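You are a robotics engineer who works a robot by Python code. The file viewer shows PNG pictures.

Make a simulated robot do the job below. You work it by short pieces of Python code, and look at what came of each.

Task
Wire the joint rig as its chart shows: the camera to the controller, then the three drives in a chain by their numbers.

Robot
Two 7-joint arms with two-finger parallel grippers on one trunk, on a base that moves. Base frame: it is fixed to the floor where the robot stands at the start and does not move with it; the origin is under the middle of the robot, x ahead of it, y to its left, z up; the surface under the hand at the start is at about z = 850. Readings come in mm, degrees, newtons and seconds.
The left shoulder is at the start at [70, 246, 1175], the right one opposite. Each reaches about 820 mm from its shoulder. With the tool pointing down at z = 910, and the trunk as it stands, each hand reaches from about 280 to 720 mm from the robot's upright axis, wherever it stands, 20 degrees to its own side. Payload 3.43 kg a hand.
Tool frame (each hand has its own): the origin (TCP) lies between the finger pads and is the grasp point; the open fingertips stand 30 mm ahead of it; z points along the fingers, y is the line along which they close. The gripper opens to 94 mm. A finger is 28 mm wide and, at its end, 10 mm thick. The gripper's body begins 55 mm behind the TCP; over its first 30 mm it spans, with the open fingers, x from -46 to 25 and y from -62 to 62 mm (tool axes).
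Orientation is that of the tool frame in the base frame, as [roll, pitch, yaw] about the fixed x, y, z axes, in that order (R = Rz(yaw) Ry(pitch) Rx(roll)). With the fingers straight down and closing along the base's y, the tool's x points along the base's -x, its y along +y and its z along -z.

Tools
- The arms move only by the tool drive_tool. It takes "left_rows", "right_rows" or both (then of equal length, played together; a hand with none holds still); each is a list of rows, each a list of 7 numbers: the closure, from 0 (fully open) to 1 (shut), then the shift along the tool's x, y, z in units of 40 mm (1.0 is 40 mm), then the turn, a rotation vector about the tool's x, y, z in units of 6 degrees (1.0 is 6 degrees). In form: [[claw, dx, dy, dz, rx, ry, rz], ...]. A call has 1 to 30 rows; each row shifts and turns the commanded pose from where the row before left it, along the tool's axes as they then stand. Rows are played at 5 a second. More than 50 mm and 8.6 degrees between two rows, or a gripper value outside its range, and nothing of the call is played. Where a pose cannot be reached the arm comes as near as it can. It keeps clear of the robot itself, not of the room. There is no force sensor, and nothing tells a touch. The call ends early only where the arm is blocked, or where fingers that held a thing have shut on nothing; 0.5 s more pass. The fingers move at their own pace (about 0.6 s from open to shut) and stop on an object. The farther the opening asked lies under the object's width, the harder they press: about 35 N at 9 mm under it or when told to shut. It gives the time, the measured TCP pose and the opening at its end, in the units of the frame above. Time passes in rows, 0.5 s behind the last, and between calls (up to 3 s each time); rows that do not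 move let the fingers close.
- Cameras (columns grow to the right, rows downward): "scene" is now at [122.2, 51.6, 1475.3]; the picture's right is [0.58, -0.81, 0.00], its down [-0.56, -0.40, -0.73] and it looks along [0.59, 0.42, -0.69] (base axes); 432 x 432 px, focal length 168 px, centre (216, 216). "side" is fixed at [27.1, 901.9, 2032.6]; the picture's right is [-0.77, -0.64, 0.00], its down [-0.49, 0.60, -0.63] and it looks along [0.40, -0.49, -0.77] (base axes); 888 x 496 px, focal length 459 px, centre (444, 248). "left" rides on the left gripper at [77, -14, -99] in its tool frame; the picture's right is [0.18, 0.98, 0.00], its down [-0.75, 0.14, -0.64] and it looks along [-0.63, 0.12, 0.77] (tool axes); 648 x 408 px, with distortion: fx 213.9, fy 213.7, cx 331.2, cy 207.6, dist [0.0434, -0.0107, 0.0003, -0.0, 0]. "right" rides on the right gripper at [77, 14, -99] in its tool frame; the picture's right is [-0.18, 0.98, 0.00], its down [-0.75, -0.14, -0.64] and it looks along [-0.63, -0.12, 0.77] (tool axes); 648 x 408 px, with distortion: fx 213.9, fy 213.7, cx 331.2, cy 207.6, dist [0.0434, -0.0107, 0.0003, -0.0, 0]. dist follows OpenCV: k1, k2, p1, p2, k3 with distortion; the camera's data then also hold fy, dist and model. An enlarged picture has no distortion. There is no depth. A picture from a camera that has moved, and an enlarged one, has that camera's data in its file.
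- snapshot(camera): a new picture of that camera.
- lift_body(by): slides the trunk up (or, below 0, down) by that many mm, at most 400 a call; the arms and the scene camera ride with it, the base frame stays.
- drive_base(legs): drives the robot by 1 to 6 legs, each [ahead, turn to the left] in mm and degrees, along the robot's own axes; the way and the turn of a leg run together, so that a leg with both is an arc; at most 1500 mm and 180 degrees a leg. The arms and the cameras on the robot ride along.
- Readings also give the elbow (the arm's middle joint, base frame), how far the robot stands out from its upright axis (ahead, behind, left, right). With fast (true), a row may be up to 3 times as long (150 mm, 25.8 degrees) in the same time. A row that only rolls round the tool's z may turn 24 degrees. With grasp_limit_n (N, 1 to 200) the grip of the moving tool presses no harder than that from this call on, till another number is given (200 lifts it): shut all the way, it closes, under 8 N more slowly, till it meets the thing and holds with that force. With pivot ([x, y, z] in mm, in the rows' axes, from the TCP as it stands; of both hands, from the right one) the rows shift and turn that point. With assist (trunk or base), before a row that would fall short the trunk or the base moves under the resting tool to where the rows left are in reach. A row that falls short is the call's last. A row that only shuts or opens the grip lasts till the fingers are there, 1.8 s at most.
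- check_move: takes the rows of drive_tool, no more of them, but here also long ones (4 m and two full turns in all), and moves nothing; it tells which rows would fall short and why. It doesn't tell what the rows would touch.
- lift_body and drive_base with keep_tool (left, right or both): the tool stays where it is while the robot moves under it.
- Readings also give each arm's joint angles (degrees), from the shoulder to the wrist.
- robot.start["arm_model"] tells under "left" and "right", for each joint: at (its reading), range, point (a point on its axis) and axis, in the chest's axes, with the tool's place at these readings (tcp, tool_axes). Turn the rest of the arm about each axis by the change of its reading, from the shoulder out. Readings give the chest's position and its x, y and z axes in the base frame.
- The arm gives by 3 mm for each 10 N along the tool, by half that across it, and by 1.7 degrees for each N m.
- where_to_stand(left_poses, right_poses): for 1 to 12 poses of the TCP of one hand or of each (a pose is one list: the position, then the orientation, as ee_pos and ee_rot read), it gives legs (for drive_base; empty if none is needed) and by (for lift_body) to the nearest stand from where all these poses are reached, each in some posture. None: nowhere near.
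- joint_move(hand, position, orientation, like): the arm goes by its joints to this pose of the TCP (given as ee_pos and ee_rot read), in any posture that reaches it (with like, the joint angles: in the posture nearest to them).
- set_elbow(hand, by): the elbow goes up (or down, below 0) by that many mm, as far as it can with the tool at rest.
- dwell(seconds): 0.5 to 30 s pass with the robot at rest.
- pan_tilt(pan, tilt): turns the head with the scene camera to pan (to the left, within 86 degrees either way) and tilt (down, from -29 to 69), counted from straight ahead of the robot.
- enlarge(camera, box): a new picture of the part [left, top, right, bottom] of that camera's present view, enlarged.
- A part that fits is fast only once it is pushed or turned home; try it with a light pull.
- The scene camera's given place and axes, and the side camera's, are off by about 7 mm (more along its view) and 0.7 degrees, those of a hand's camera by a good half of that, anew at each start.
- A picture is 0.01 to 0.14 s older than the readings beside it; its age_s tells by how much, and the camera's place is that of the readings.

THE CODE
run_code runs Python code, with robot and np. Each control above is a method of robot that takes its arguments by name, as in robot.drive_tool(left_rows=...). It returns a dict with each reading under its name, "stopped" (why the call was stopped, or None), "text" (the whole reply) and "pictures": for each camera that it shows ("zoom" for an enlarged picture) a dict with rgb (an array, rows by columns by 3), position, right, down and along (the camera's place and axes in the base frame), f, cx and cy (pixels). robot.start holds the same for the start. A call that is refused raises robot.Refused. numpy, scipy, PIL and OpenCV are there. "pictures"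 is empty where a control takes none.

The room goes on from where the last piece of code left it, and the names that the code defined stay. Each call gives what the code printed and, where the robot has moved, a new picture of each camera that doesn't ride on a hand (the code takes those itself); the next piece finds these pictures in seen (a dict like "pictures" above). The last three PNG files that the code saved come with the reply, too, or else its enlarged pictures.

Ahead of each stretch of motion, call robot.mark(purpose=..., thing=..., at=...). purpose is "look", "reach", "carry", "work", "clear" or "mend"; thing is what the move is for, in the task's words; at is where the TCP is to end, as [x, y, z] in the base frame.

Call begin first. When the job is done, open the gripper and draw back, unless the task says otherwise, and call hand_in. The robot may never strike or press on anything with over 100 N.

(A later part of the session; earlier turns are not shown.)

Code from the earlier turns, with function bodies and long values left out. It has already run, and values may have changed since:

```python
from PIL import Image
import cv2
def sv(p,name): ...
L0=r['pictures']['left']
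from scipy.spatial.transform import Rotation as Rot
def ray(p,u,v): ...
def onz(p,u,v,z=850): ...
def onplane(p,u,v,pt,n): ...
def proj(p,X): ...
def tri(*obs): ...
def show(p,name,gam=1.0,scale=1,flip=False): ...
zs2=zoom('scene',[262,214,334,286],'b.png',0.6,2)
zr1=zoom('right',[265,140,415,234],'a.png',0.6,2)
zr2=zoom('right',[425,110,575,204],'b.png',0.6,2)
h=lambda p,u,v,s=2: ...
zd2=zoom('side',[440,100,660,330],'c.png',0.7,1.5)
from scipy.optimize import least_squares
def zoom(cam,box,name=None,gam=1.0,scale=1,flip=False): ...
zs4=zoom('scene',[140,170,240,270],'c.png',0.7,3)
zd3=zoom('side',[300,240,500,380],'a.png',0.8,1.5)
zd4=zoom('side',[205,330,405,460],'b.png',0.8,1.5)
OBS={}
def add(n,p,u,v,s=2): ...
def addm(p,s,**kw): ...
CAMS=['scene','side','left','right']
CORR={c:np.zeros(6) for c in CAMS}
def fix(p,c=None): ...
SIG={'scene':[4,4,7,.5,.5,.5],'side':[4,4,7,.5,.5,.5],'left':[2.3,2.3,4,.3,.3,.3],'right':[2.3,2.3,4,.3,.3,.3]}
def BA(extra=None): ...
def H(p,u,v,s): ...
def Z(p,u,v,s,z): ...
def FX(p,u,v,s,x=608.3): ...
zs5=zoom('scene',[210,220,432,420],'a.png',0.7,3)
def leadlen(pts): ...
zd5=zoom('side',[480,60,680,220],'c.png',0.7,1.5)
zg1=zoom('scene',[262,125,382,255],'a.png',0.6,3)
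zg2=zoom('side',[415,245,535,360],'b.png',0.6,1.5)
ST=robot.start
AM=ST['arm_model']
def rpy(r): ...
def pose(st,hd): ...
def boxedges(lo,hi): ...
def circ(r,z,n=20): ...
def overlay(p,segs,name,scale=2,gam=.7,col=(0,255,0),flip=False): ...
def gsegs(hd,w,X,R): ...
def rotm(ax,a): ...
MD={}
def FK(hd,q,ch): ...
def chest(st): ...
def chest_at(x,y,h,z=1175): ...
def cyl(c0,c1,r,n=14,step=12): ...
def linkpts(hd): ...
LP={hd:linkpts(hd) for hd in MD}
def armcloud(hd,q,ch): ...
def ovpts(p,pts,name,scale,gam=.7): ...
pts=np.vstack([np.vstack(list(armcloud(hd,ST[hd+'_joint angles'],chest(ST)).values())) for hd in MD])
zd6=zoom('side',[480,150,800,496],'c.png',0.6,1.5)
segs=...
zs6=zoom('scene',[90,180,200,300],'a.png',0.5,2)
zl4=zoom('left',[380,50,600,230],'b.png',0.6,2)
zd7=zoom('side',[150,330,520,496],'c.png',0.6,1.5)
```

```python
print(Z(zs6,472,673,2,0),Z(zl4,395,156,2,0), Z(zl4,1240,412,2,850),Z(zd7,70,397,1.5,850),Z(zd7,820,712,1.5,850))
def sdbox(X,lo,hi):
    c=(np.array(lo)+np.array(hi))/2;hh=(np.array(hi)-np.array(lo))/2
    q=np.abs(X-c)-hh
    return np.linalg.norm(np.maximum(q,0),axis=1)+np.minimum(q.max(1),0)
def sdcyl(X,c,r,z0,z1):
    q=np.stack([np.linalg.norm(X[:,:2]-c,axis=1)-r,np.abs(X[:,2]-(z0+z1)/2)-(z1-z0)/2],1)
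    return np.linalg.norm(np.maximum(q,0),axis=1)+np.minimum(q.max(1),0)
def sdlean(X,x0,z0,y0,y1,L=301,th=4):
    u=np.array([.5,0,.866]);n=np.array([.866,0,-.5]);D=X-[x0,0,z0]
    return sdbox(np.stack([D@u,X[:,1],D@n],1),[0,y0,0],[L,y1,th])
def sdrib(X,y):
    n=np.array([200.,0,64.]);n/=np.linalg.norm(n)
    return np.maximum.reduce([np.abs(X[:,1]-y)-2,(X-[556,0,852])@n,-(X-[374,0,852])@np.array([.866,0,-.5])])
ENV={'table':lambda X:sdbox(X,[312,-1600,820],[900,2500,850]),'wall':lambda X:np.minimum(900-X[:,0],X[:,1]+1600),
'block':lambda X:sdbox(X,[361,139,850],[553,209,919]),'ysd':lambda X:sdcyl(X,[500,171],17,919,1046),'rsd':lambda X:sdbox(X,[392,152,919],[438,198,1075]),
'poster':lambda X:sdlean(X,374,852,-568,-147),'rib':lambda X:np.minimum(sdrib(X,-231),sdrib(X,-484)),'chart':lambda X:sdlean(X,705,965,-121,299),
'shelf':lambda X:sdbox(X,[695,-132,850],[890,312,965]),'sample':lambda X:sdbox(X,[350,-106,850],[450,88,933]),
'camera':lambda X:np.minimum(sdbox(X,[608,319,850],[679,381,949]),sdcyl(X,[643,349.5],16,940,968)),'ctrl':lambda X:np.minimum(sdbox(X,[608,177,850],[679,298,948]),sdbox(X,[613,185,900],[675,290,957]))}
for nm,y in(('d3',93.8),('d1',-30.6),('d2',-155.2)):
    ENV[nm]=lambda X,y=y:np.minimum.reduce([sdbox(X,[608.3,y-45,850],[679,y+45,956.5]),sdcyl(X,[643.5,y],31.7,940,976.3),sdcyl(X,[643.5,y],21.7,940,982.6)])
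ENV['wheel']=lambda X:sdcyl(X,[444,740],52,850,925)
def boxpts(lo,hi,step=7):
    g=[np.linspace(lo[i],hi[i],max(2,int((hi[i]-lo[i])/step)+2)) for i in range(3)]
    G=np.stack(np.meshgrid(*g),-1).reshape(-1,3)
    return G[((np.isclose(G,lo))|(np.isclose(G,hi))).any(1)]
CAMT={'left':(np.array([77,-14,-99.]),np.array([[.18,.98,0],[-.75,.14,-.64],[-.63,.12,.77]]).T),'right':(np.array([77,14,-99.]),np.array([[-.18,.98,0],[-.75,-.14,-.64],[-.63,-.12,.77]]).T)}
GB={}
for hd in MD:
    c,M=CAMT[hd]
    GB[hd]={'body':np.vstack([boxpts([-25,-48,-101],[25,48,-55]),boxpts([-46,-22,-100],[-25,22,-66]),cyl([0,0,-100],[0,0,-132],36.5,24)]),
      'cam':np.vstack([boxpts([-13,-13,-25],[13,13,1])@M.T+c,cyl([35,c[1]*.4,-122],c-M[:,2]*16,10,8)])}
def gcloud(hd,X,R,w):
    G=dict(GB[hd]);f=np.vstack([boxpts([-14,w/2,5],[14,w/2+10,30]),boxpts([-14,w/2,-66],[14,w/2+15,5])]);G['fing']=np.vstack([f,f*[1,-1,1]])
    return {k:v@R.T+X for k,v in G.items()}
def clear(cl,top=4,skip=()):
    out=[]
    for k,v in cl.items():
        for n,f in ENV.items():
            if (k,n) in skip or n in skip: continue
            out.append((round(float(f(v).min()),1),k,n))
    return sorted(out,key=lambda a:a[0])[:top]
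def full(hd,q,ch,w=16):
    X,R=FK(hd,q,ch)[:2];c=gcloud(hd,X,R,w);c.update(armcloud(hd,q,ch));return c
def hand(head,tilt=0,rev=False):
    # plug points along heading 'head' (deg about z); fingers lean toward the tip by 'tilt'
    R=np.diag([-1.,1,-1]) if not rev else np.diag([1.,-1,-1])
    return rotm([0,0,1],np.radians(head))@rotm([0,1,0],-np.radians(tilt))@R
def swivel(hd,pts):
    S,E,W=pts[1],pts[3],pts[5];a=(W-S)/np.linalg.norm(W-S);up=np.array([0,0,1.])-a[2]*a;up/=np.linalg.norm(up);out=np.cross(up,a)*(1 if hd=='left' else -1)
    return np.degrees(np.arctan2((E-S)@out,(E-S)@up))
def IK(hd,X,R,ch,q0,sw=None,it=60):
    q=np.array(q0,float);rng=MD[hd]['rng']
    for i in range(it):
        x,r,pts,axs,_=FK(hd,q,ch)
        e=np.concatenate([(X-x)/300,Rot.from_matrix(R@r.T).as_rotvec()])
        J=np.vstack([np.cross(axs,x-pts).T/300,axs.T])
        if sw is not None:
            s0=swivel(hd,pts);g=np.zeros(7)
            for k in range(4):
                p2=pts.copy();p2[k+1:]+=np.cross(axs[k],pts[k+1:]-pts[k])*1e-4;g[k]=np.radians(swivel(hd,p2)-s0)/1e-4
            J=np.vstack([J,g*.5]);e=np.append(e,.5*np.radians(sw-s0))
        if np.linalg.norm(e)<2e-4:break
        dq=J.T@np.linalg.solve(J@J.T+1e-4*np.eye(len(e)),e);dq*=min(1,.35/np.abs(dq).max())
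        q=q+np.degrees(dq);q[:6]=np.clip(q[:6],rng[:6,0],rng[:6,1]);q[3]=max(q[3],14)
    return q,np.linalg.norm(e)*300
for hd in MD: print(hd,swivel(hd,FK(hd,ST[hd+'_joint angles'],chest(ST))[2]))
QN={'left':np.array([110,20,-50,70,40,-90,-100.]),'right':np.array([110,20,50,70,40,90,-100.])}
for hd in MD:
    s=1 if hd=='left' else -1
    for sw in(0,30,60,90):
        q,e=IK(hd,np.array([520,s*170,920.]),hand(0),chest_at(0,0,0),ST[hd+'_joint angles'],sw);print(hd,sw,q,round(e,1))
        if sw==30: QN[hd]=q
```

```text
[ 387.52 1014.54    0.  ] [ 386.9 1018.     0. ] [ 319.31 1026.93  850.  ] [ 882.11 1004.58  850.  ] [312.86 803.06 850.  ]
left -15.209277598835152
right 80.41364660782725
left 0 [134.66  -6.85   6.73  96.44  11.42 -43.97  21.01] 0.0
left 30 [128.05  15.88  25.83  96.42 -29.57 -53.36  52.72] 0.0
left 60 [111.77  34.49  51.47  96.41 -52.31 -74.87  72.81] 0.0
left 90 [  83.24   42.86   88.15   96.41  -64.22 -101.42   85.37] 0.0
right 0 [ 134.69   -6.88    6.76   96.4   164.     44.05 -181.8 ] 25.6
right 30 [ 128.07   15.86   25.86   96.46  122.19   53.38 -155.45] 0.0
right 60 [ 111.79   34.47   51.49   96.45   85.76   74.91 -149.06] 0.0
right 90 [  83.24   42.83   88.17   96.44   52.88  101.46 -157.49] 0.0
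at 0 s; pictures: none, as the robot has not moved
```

```python
import itertools,time
def mins(cl,names): 
    return min((round(float(ENV[n](v).min()),1),str(k),n) for k,v in cl.items() for n in names)
t0=time.time()
for nm,y,rev in(('d2out',-176.3,True),('d2in',-134,False)):
  for br,q0 in(('+',[111,34,51,96,85,75,0]),('-',[111,34,51,96,-52,-75,0])):
    print(nm,br)
    for sy in(-600,-500,-400,-300,-200,-100,0,100,200):
        line=''
        for sx,zc in((70,1175),(70,1255),(170,1255)):
            for sw in(0,20,40,60):
                ch=chest_at(sx-70,sy+246,0,zc)
                q,e=IK('right',np.array([576,y,921.]),hand(0,0,rev),ch,q0,sw)
                line+='   --' if e>1 else '%5.0f'%mins(full('right',q,ch),['poster','rib'])[0]
            line+=' |'
        print('%5d'%sy,line)
print(time.time()-t0)
```

```text
d2out +
 -600    --   --   --   -- |   --   --   --   -- |   --   --   --   -- |
 -500    --   --   -0   -2 |   --   --    3   -0 |   --   --    8    8 |
 -400     7    5    4    1 |   --    5    4    3 |   --    6    8    9 |
 -300    --    6    5    1 |   --    5    4    4 |   --    5    7    7 |
 -200    --    8    6    1 |   --    7    5    5 |   --    4    5    5 |
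 -100    --    8    4    3 |   --    9    8    5 |   --    6    5    5 |
    0    --    3    2    0 |   --    6    5   -1 |   --    8    8    5 |
  100    -2    0    1   -1 |   -1   -0    1   -1 |   --    3    6    1 |
  200    --   --   --   -- |   --   --   --   -- |   --   -2   -2   -2 |
d2out -
 -600    --   --   --   -- |   --   --   --   -- |   --   --   --   -- |
 -500    --   --   -1   -2 |   --   --   -2   -1 |   --   --   -2   -1 |
 -400    -1    0   -1   -1 |   -1   -0   -2   -2 |   --   -1   -2   -1 |
 -300     3    0    0   -1 |    4    1   -2   -1 |    5   -1   -1   -2 |
 -200     5    0   -1   -2 |    6    1    0   -0 |    6    0   -2   -1 |
 -100     8    4    1   -2 |    8    5   -0    0 |    9    3   -2   -0 |
    0     9    6   -0   -2 |    8    7    1   -1 |    7    6    2    0 |
  100     8    4   -0    1 |    7    7    2   -0 |    6    9    6    0 |
  200    --   --   --   -- |   --   --   --   -- |    6    7    7    1 |
d2in +
 -600    --   --   --   -- |   --   --   --   -- |   --   --   --   -- |
 -500    --   --   --   -- |   --   --   --   -- |   --   --    7    8 |
 -400    --    6    4   -1 |   --   11   10    0 |   --    6    8    9 |
 -300    --   11    9   -2 |   --   11   13    5 |   --    6    8    8 |
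 -200    --   11    9    3 |   --   10   12    7 |   --   10    6    6 |
 -100    --    9    6    0 |   --   10   11    5 |   --   12   12   12 |
    0    --    5    2   -0 |   --    8    7    0 |   --   10   10    9 |
  100    -2    1   -1   -2 |   --    2    2    0 |   --    7    8    2 |
  200    -2   -1   -2   -2 |   -2    0   -2   -2 |   --    0    3    1 |
d2in -
 -600    --   --   --   -- |   --   --   --   -- |   --   --   --   -- |
 -500    --   --   --   -- |   --   --   --   -- |   --   --    1   -1 |
 -400    --    4    0   -1 |   --    7    1   -1 |   --    4    2   -1 |
 -300     9    8    3   -1 |   10    7    3   -1 |   11    5    4    0 |
 -200    12    7    6   -1 |   12    7    8    3 |   11    8    4    0 |
 -100    11   13    5    0 |   11   13    6    2 |   10    8    7    1 |
    0    10   11   11    5 |    9   11   13    6 |    8   12    7    5 |
  100     8   11   11    6 |    8   10   11   10 |    9   10   12   11 |
  200     8    9   10   11 |    8    8    9   10 |   11    8   10   11 |
7.722247362136841
at 0 s; pictures: none, as the robot has not moved
```

```python
CUR=ST
def upd(r,verbose=True):
    global CUR
    CUR=r
    if verbose:
        print('stopped:',r['stopped'],'t',r['time'],'base',r['robot x, y, heading'],'chest',r['chest position'])
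        for hd in MD: print(' ',hd,r[hd+'_ee_pos'],r[hd+'_ee_rot'],'w',r[hd+'_gripper_width'],'q',r[hd+'_joint angles'],'sw %.0f'%swivel(hd,FK(hd,r[hd+'_joint angles'],chest(r))[2]))
    return r
robot.mark(purpose='reach',thing='white lead',at=[755,392,882])
r=upd(robot.drive_base(legs=[[0,71],[506,0],[0,-71]]))
print(r['text'])
```

```text
stopped: None t 9.4 base [161.4, 484.8, -1.4] chest [160.0, 481.9, 1175.6]
  left [507.7, 956.4, 1137.5] [180.0, 0.0, 178.6] w 93.8 q [167.9, -7.2, -48.7, 115.2, 36.2, -74.1, -34.3] sw -15
  right [647.9, 524.8, 1148.3] [-180.0, -0.1, 178.8] w 94.1 q [109.7, 5.5, 92.2, 73.0, 64.9, 123.4, -153.6] sw 80
time: 9.4
left_ee_pos: [507.7, 956.4, 1137.5]
left_ee_rot: [180.0, 0.0, 178.6]
left_gripper_width: 93.8
left_joint angles: [167.9, -7.2, -48.7, 115.2, 36.2, -74.1, -34.3]
left_elbow: [319.0, 712.3, 1454.0]
right_ee_pos: [647.9, 524.8, 1148.3]
right_ee_rot: [-180.0, -0.1, 178.8]
right_gripper_width: 94.1
right_joint angles: [109.7, 5.5, 92.2, 73.0, 64.9, 123.4, -153.6]
right_elbow: [496.9, 230.6, 1273.7]
trunk travel left (down, up): [-755.0, 85.0]
robot x, y, heading: [161.4, 484.8, -1.4]
stands out: [542.0, 272.0, 544.0, 312.0]
chest position: [160.0, 481.9, 1175.6]
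chest axes: [[0.9997, -0.0228, 0.0], [0.0228, 0.9997, -0.0005], [0.0, 0.0005, 1.0]]
head pan, tilt: [35.5, 43.4]
at 9 s; pictures: scene, side
```

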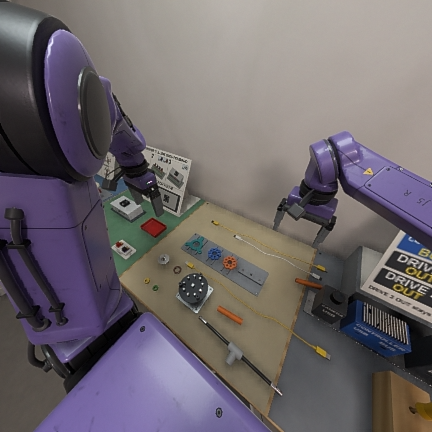

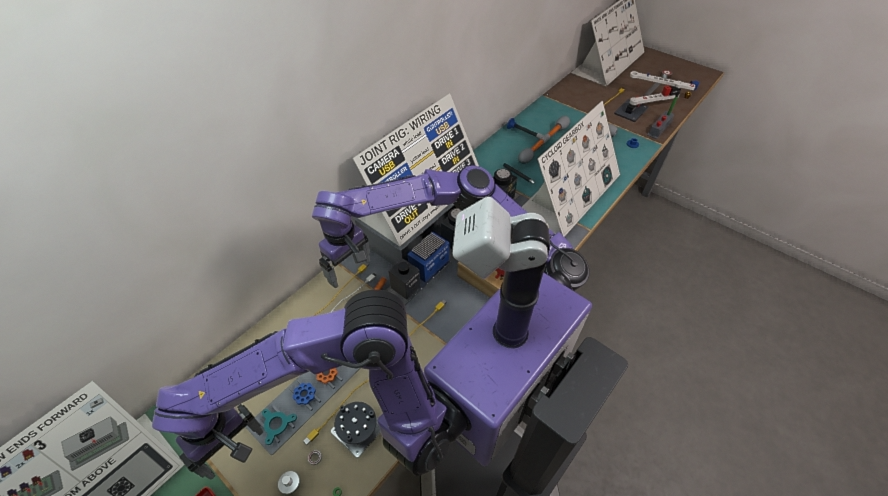

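```python
def snap(cam,name=None,gam=.8,scale=2):
    p=robot.snapshot(camera=cam)['pictures'][cam];p['cam']=cam
    if name: show(p,name,gam,scale)
    return p
def look(cam,X,name=None,mag=6,gam=.7,scale=2):
    p=snap(cam);Hh,Ww=p['rgb'].shape[:2];u,v=proj(fix(p),X)[0];w,hh=Ww/mag/2,Hh/mag/2
    u=np.clip(u,w,Ww-w);v=np.clip(v,hh,Hh-hh)
    z=zoom(cam,[u-w,v-hh,u+w,v+hh],name,gam,scale);z['st']={k:v for k,v in CUR.items() if k not in('pictures','text')};z['s']=scale
    return z
s1=look('scene',[700,380,880],'a.png',5,scale=2.5)
s2=look('scene',[680,680,860],'b.png',5,scale=2.5)
s3=look('scene',[608,250,896],'c.png',5,gam=.55,scale=2.5)
```

```text
at 9 s; pictures: a.png, b.png, c.png
```

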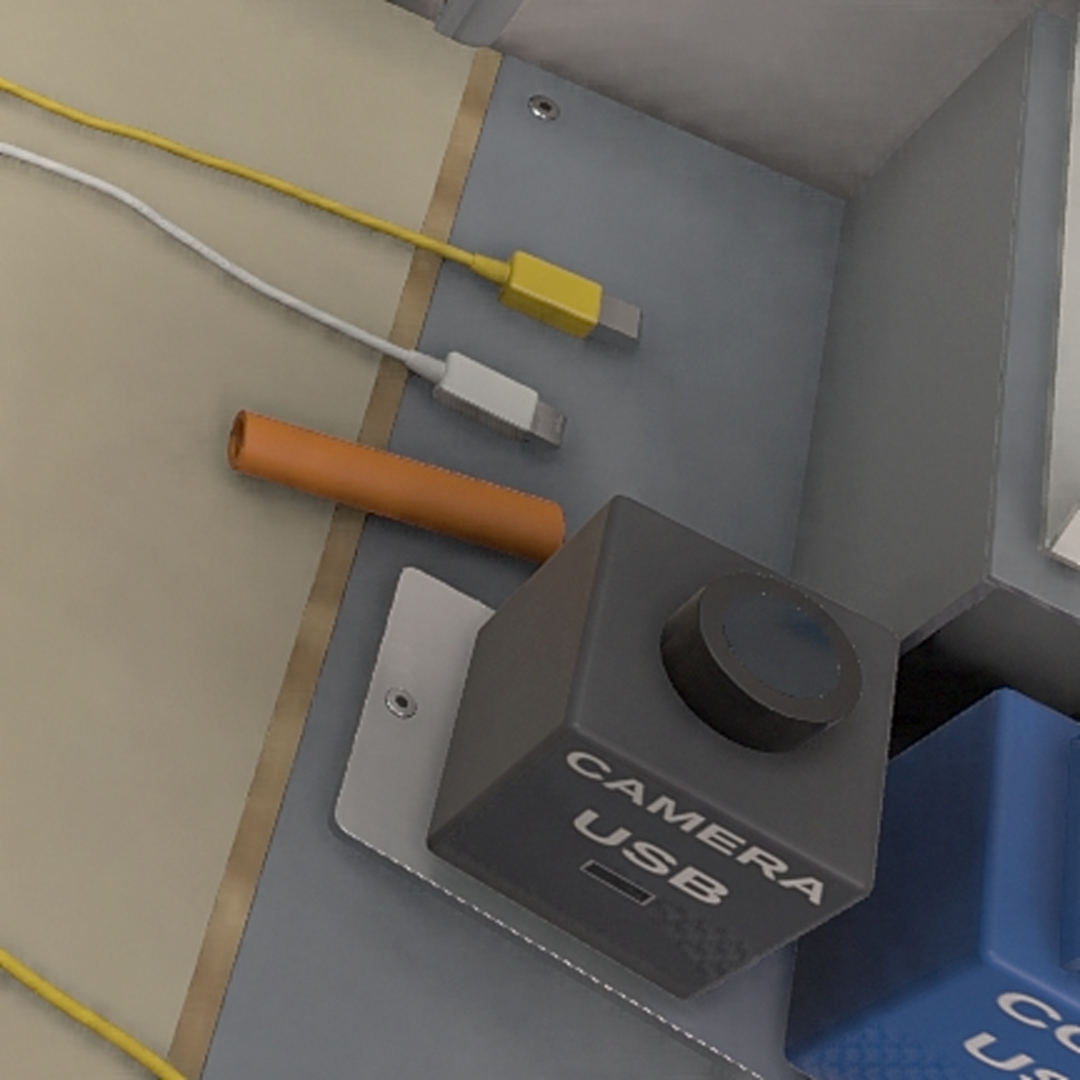

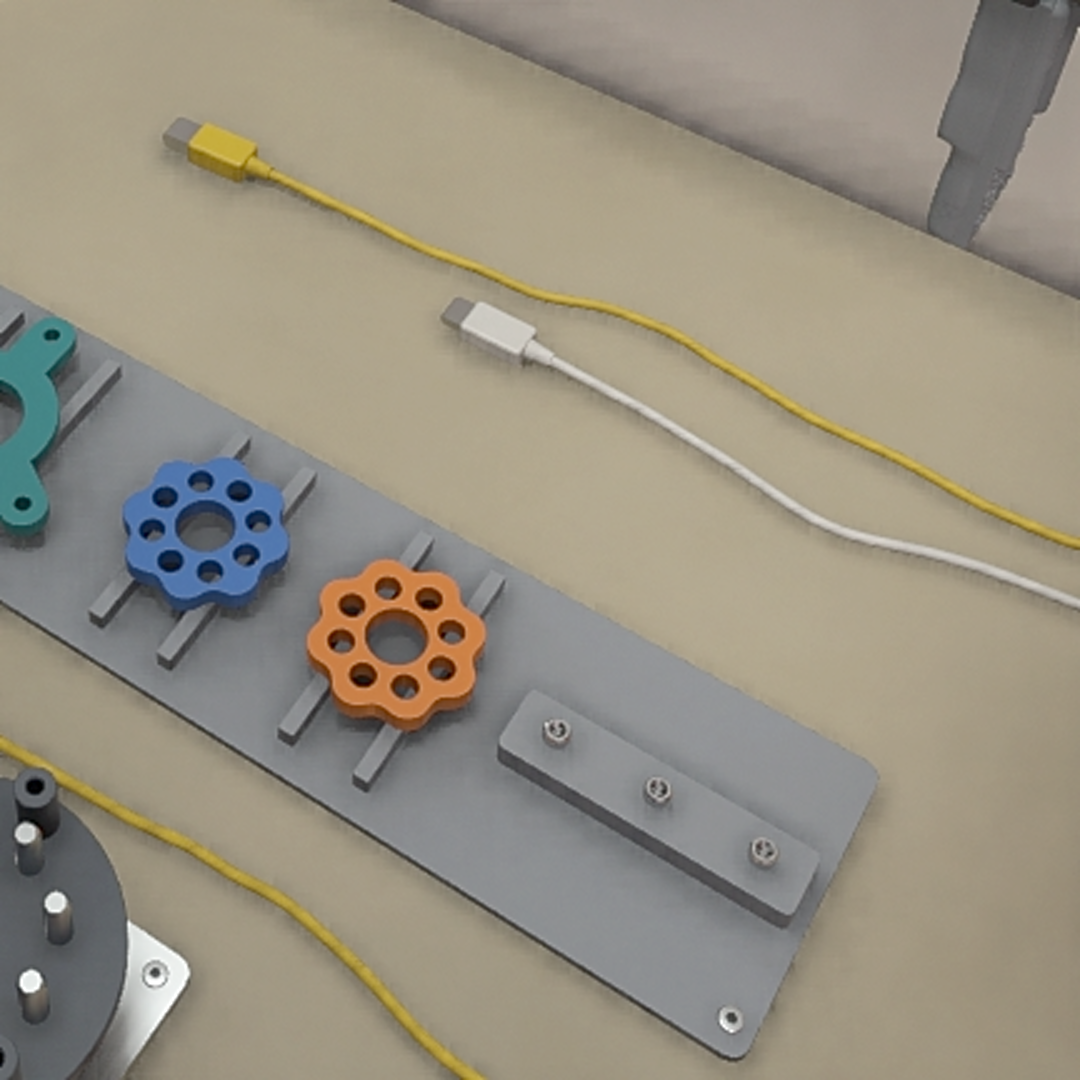

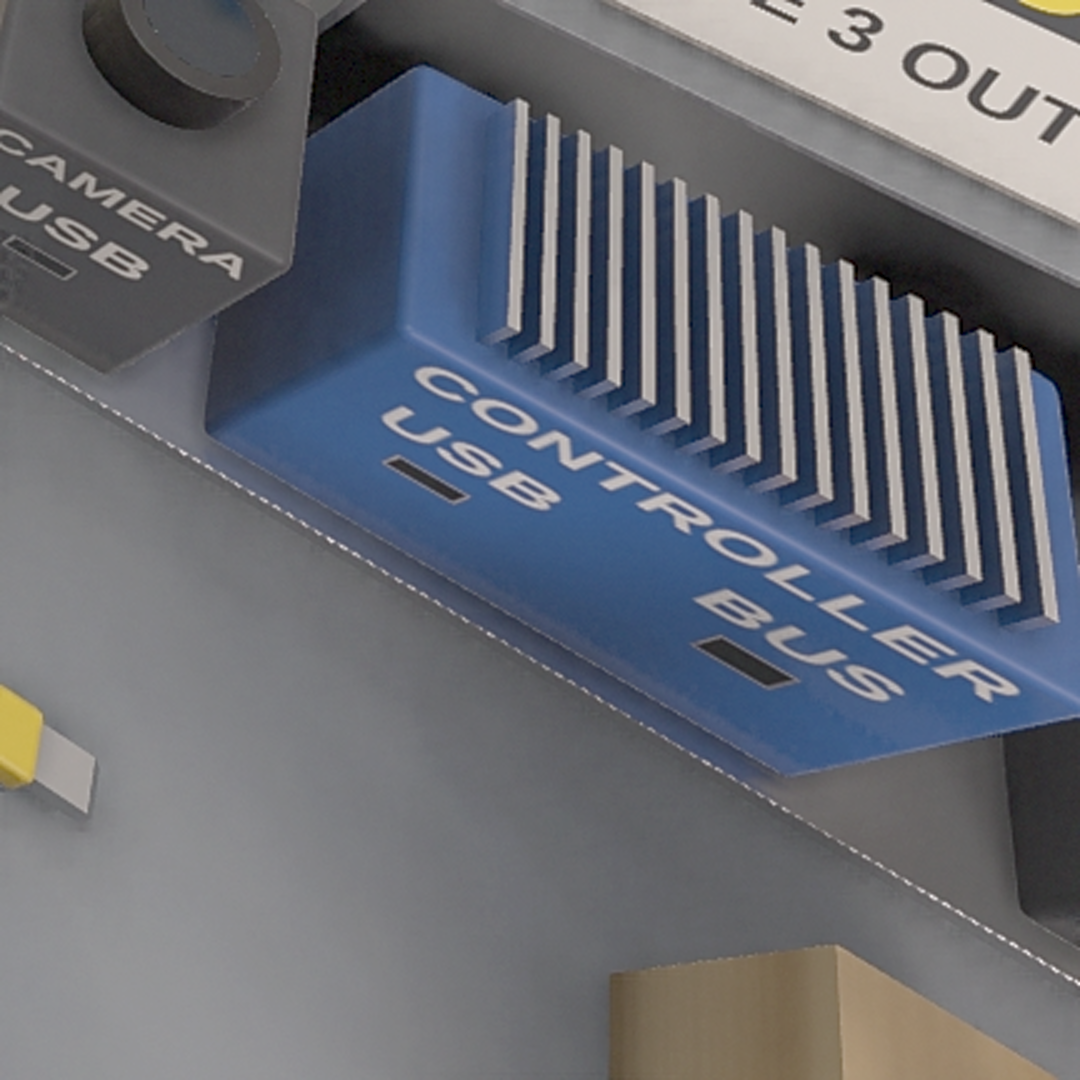

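```python
addm(s1,2.5,tscr=(543,107),scr1=(401,702),cam=(618,882),camtop=(781,647))
addm(s2,2.5,pscr=(731,1019),p1=(763,850),p2=(657,789),p3=(556,730),wscr=(155,973),teal3=(51,335),teal1=(22,503))
addm(s3,2.5,usb=(427,479),bus=(744,662))
addm(zd4,1.5,teal3=(438,470),teal1=(598,499))
def BA(extra=None,show_names=None,sp=(.4,.07)):
    key=lambda p:(p['cam'],)+tuple(np.round(p['position'],1))+tuple(np.round(p['along'],3))
    names=[n for n in OBS if len({key(o[0]) for o in OBS[n]})>=2]
    views=sorted({key(o[0]) for n in names for o in OBS[n]});vi={k:i for i,k in enumerate(views)}
    N=len(names);o2=24+3*N
    X0=np.concatenate([CORR[c] for c in CAMS]+[tri(*[(fix(p),u,v) for p,u,v in OBS[n]])[0] for n in names]+[np.zeros(6*len(views))])
    rows=[(i,p,u,v) for i,n in enumerate(names) for p,u,v in OBS[n]]
    pi=np.array([r[0] for r in rows]);ci=np.array([CAMS.index(r[1]['cam']) for r in rows]);wi=np.array([vi[key(r[1])] for r in rows])
    Ms=np.array([np.stack([r[1]['right'],r[1]['down'],r[1]['along']],1) for r in rows]);Os=np.array([r[1]['position'] for r in rows])
    fs=np.array([r[1]['f'] for r in rows]);uv=np.array([[r[2]-r[1]['cx'],r[3]-r[1]['cy']] for r in rows])
    sg=np.array([SIG[c] for c in CAMS]);sv_=np.array([sp[0]]*3+[sp[1]]*3)
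    def err(x):
        C=x[:24].reshape(4,6);Pp=x[24:o2].reshape(-1,3);V=x[o2:].reshape(-1,6);c=C[ci]+V[wi]
        Y=np.einsum('nij,ni->nj',Ms,Pp[pi]-Os)-c[:,:3];Y=Rot.from_rotvec(np.radians(c[:,3:])).inv().apply(Y)
        return Y[:,:2]/Y[:,2:]*fs[:,None]-uv,C,Pp,V
    def res(x):
        e,C,Pp,V=err(x);r=[(C/sg).ravel(),(V/sv_).ravel(),(e/0.6).ravel()]
        if extra: r.append(extra(dict(zip(names,Pp)),dict(zip(CAMS,C))))
        return np.concatenate(r)
    s=least_squares(res,X0,method='lm');e,C,Pp,V=err(s.x)
    for r,ee in zip(rows,e):
        if np.linalg.norm(ee)>1.5: print('  res',names[r[0]],r[1]['cam'],ee)
    sd=np.sqrt(np.diag(np.linalg.inv(s.jac.T@s.jac)))
    print('cost',round(2*s.cost,1),'dof',len(s.fun)-len(s.x),'view max',np.abs(V).max(0))
    for i,c in enumerate(CAMS): CORR[c]=C[i].copy(); print(c,CORR[c],sd[6*i:6*i+6])
    for i,n in enumerate(names):
        if show_names is None or n in show_names: print(n,Pp[i],sd[24+3*i:27+3*i])
    return dict(zip(names,Pp))
P=BA()
print('bus',FX(s3,744,662,2.5,P['usb'][0]))
for p,pp in((s1,[(451,352),(540,392),(528,430),(438,387)]),(s2,[(481,303),(537,329),(518,351),(461,325)])):
    c=np.array([Z(p,u,v,2.5,858.5) for u,v in pp]);print(c,c.mean(0))
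a=snap('right','a.png');b=snap('left','b.png')
```

```text
cost 34.2 dof 77 view max [0.08 0.02 0.03 0.02 0.04 0.01]
scene [-2.29 -0.18  3.04 -0.05 -0.34  0.17] [1.88 1.8  2.37 0.15 0.15 0.13]
side [-0.27 -0.21 -0.42  0.41 -0.22 -0.11] [2.86 2.8  3.28 0.16 0.15 0.14]
left [ 1.38  0.06 -0.87  0.02  0.42 -0.1 ] [1.64 1.56 2.42 0.17 0.16 0.13]
right [-1.99  0.62  2.17 -0.09 -0.36 -0.07] [1.7  1.64 2.46 0.18 0.15 0.13]
cam [609.17 350.06 894.38] [2.42 1.96 2.53]
usb [609.42 268.15 893.87] [2.42 1.95 2.54]
ytop [ 501.29  170.09 1044.03] [2.13 1.75 2.31]
scr2 [645.04 164.09 856.7 ] [3.09 2.1  3.74]
camtop [644.25 349.85 965.49] [2.33 1.91 2.47]
tscr [882.47 398.14 849.44] [3.02 2.22 3.13]
d3in [609.86 114.22 892.83] [2.45 1.95 2.64]
d3out [609.98  72.12 892.38] [2.52 1.95 2.77]
d1in [610.19 -10.75 892.35] [2.56 1.97 2.83]
d1out [610.47 -52.91 892.06] [2.61 1.98 2.9 ]
d2out [ 611.08 -178.2   890.62] [2.96 2.2  3.4 ]
scr1 [646.21 394.48 855.2 ] [2.66 2.03 2.93]
pscr [569.7  555.63 854.17] [2.55 2.01 2.75]
p1 [614.14 567.53 869.12] [2.59 2.03 2.76]
p2 [614.33 602.6  868.74] [2.6  2.05 2.77]
p3 [614.03 637.49 868.98] [2.62 2.08 2.79]
tcorner [319.07 413.11 848.07] [2.35 1.91 2.56]
teal3 [651.76 867.33 867.31] [2.93 2.42 3.11]
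teal1 [586.75 829.9  867.73] [2.8  2.31 3.04]
bus [609.42 209.09 893.87]
[[761.36 407.22 858.5 ]
 [762.74 381.88 858.5 ]
 [747.67 382.52 858.5 ]
 [746.95 407.99 858.5 ]] [754.68 394.9  858.5 ]
[[761.37 746.38 858.5 ]
 [762.08 722.69 858.5 ]
 [748.78 723.58 858.5 ]
 [747.71 747.36 858.5 ]] [754.99 735.   858.5 ]
at 9 s; pictures: a.png, b.png
```

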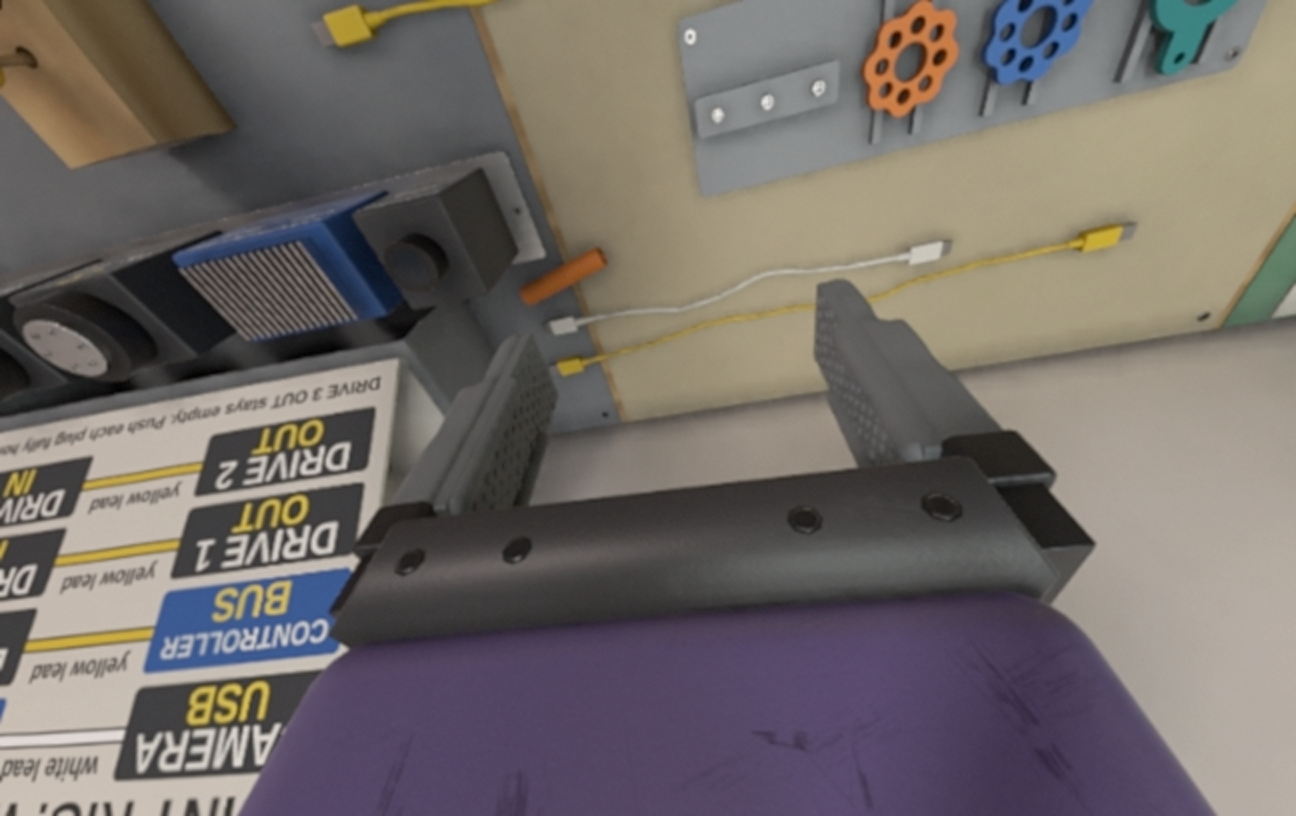

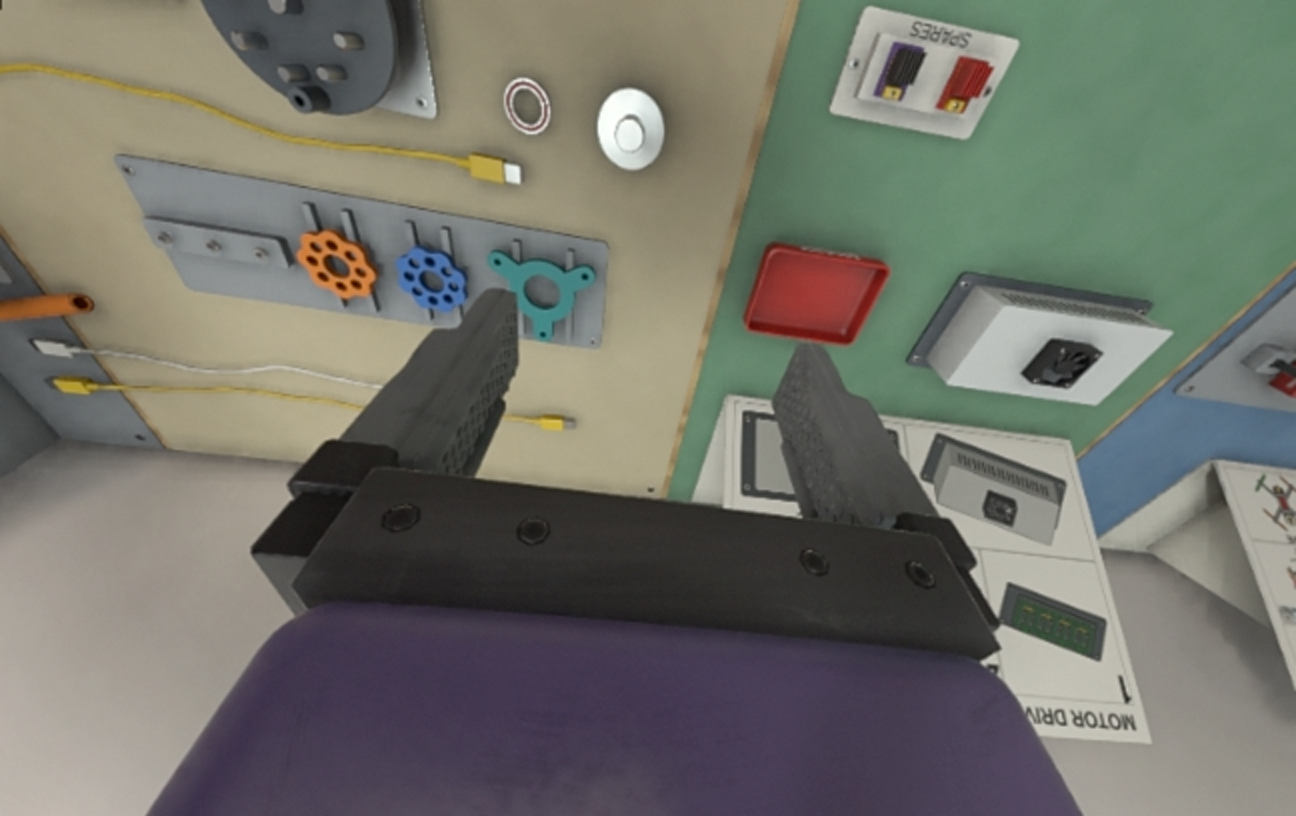

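```python
r1=zoom('right',[335,0,443,68],'a.png',.9,2)
r2=zoom('right',[190,95,380,215],'b.png',.7,2)
l1=zoom('left',[50,35,310,199],'c.png',.8,2)
```

```text
at 9 s; pictures: a.png, b.png, c.png
```

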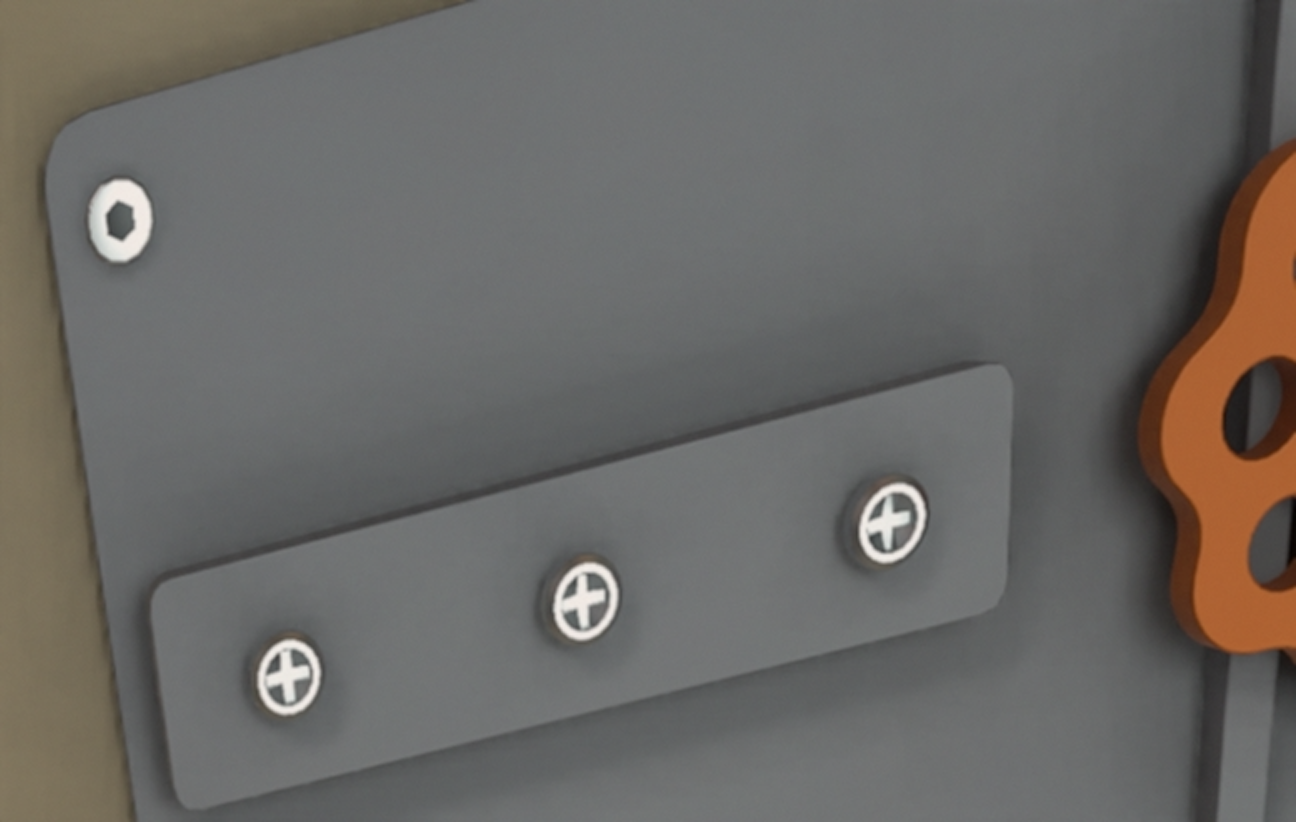

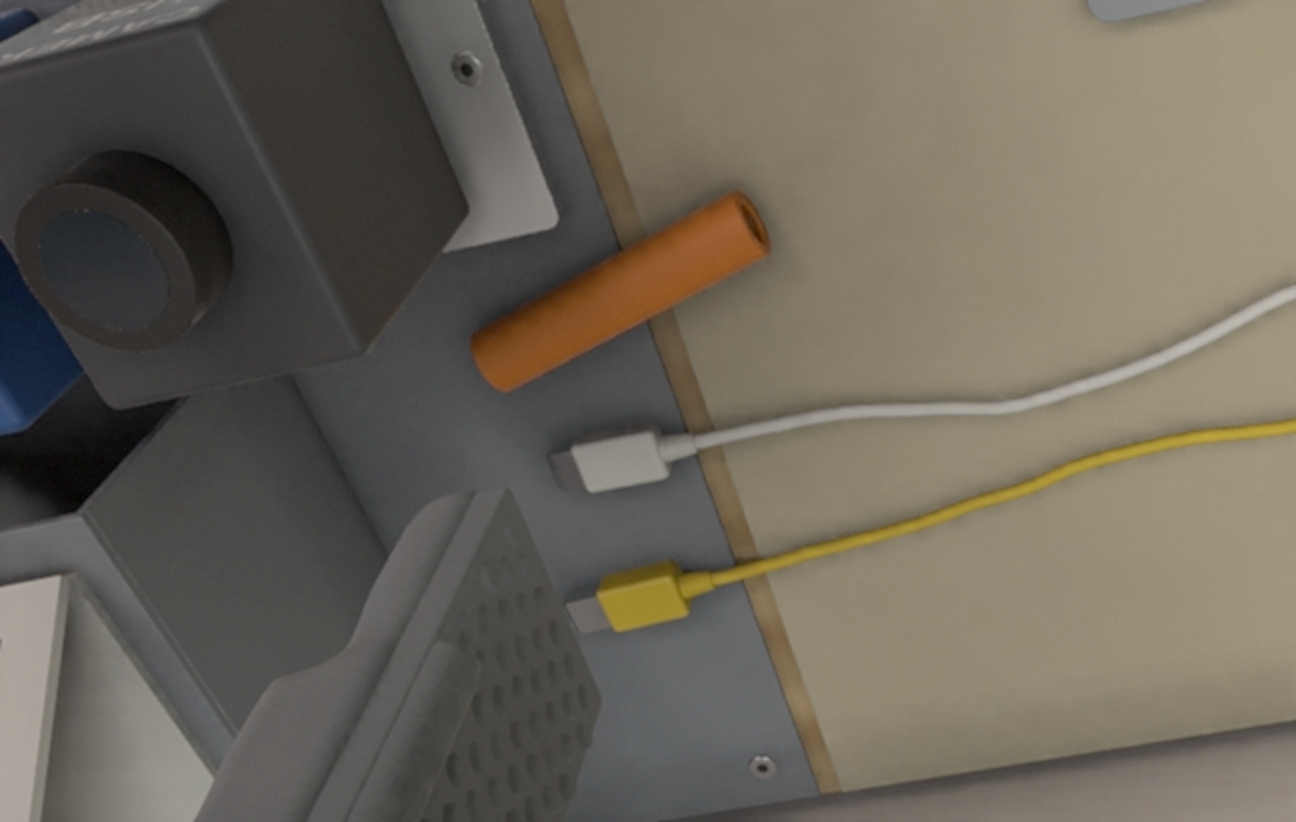

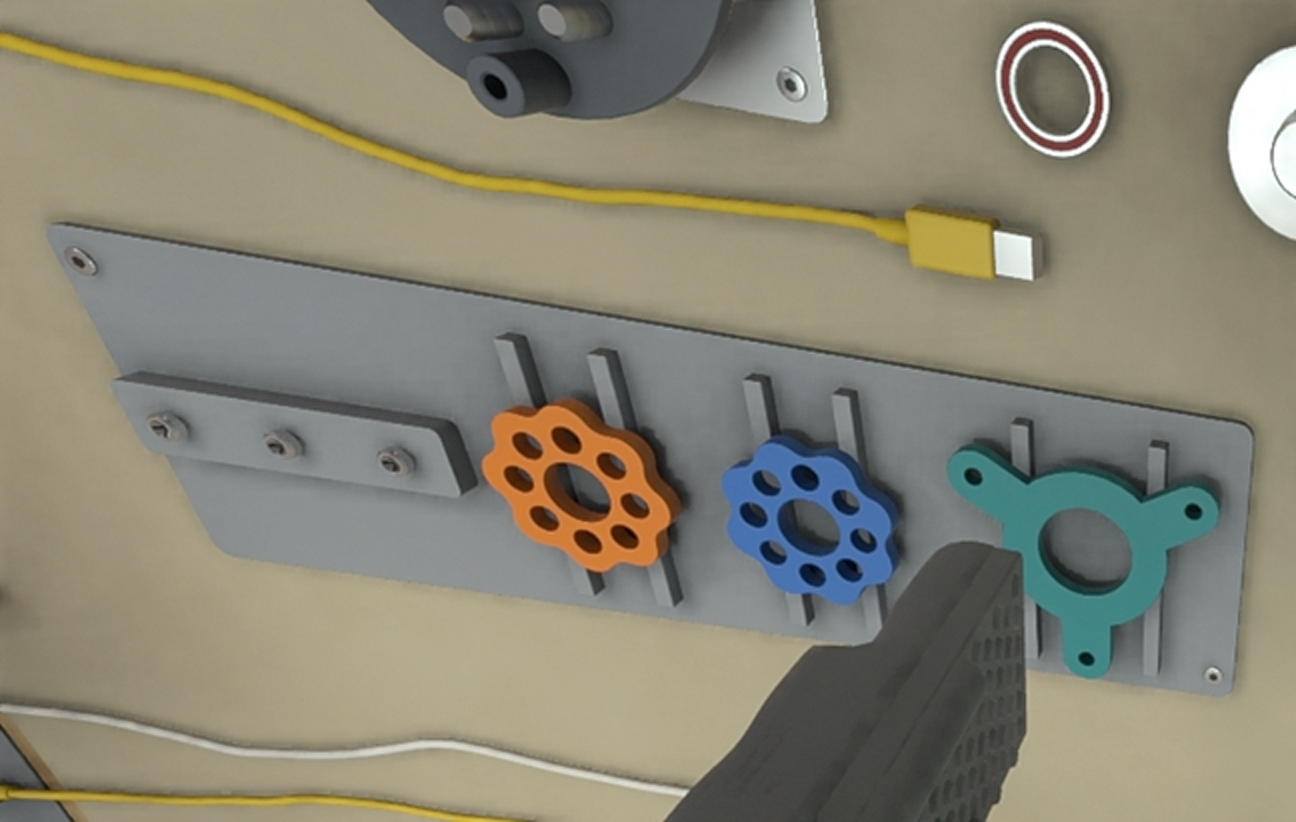

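```python
gr=zoom('right',[190,120,490,300],'a.png',.5,2.2)
gl=zoom('left',[180,120,480,300],'b.png',.5,2.2)
gs=look('scene',[648,525,1160],'c.png',5,.5,2.5)
G0={k:v for k,v in CUR.items() if k not in('pictures','text')}
```

```text
at 9 s; pictures: a.png, b.png, c.png
```

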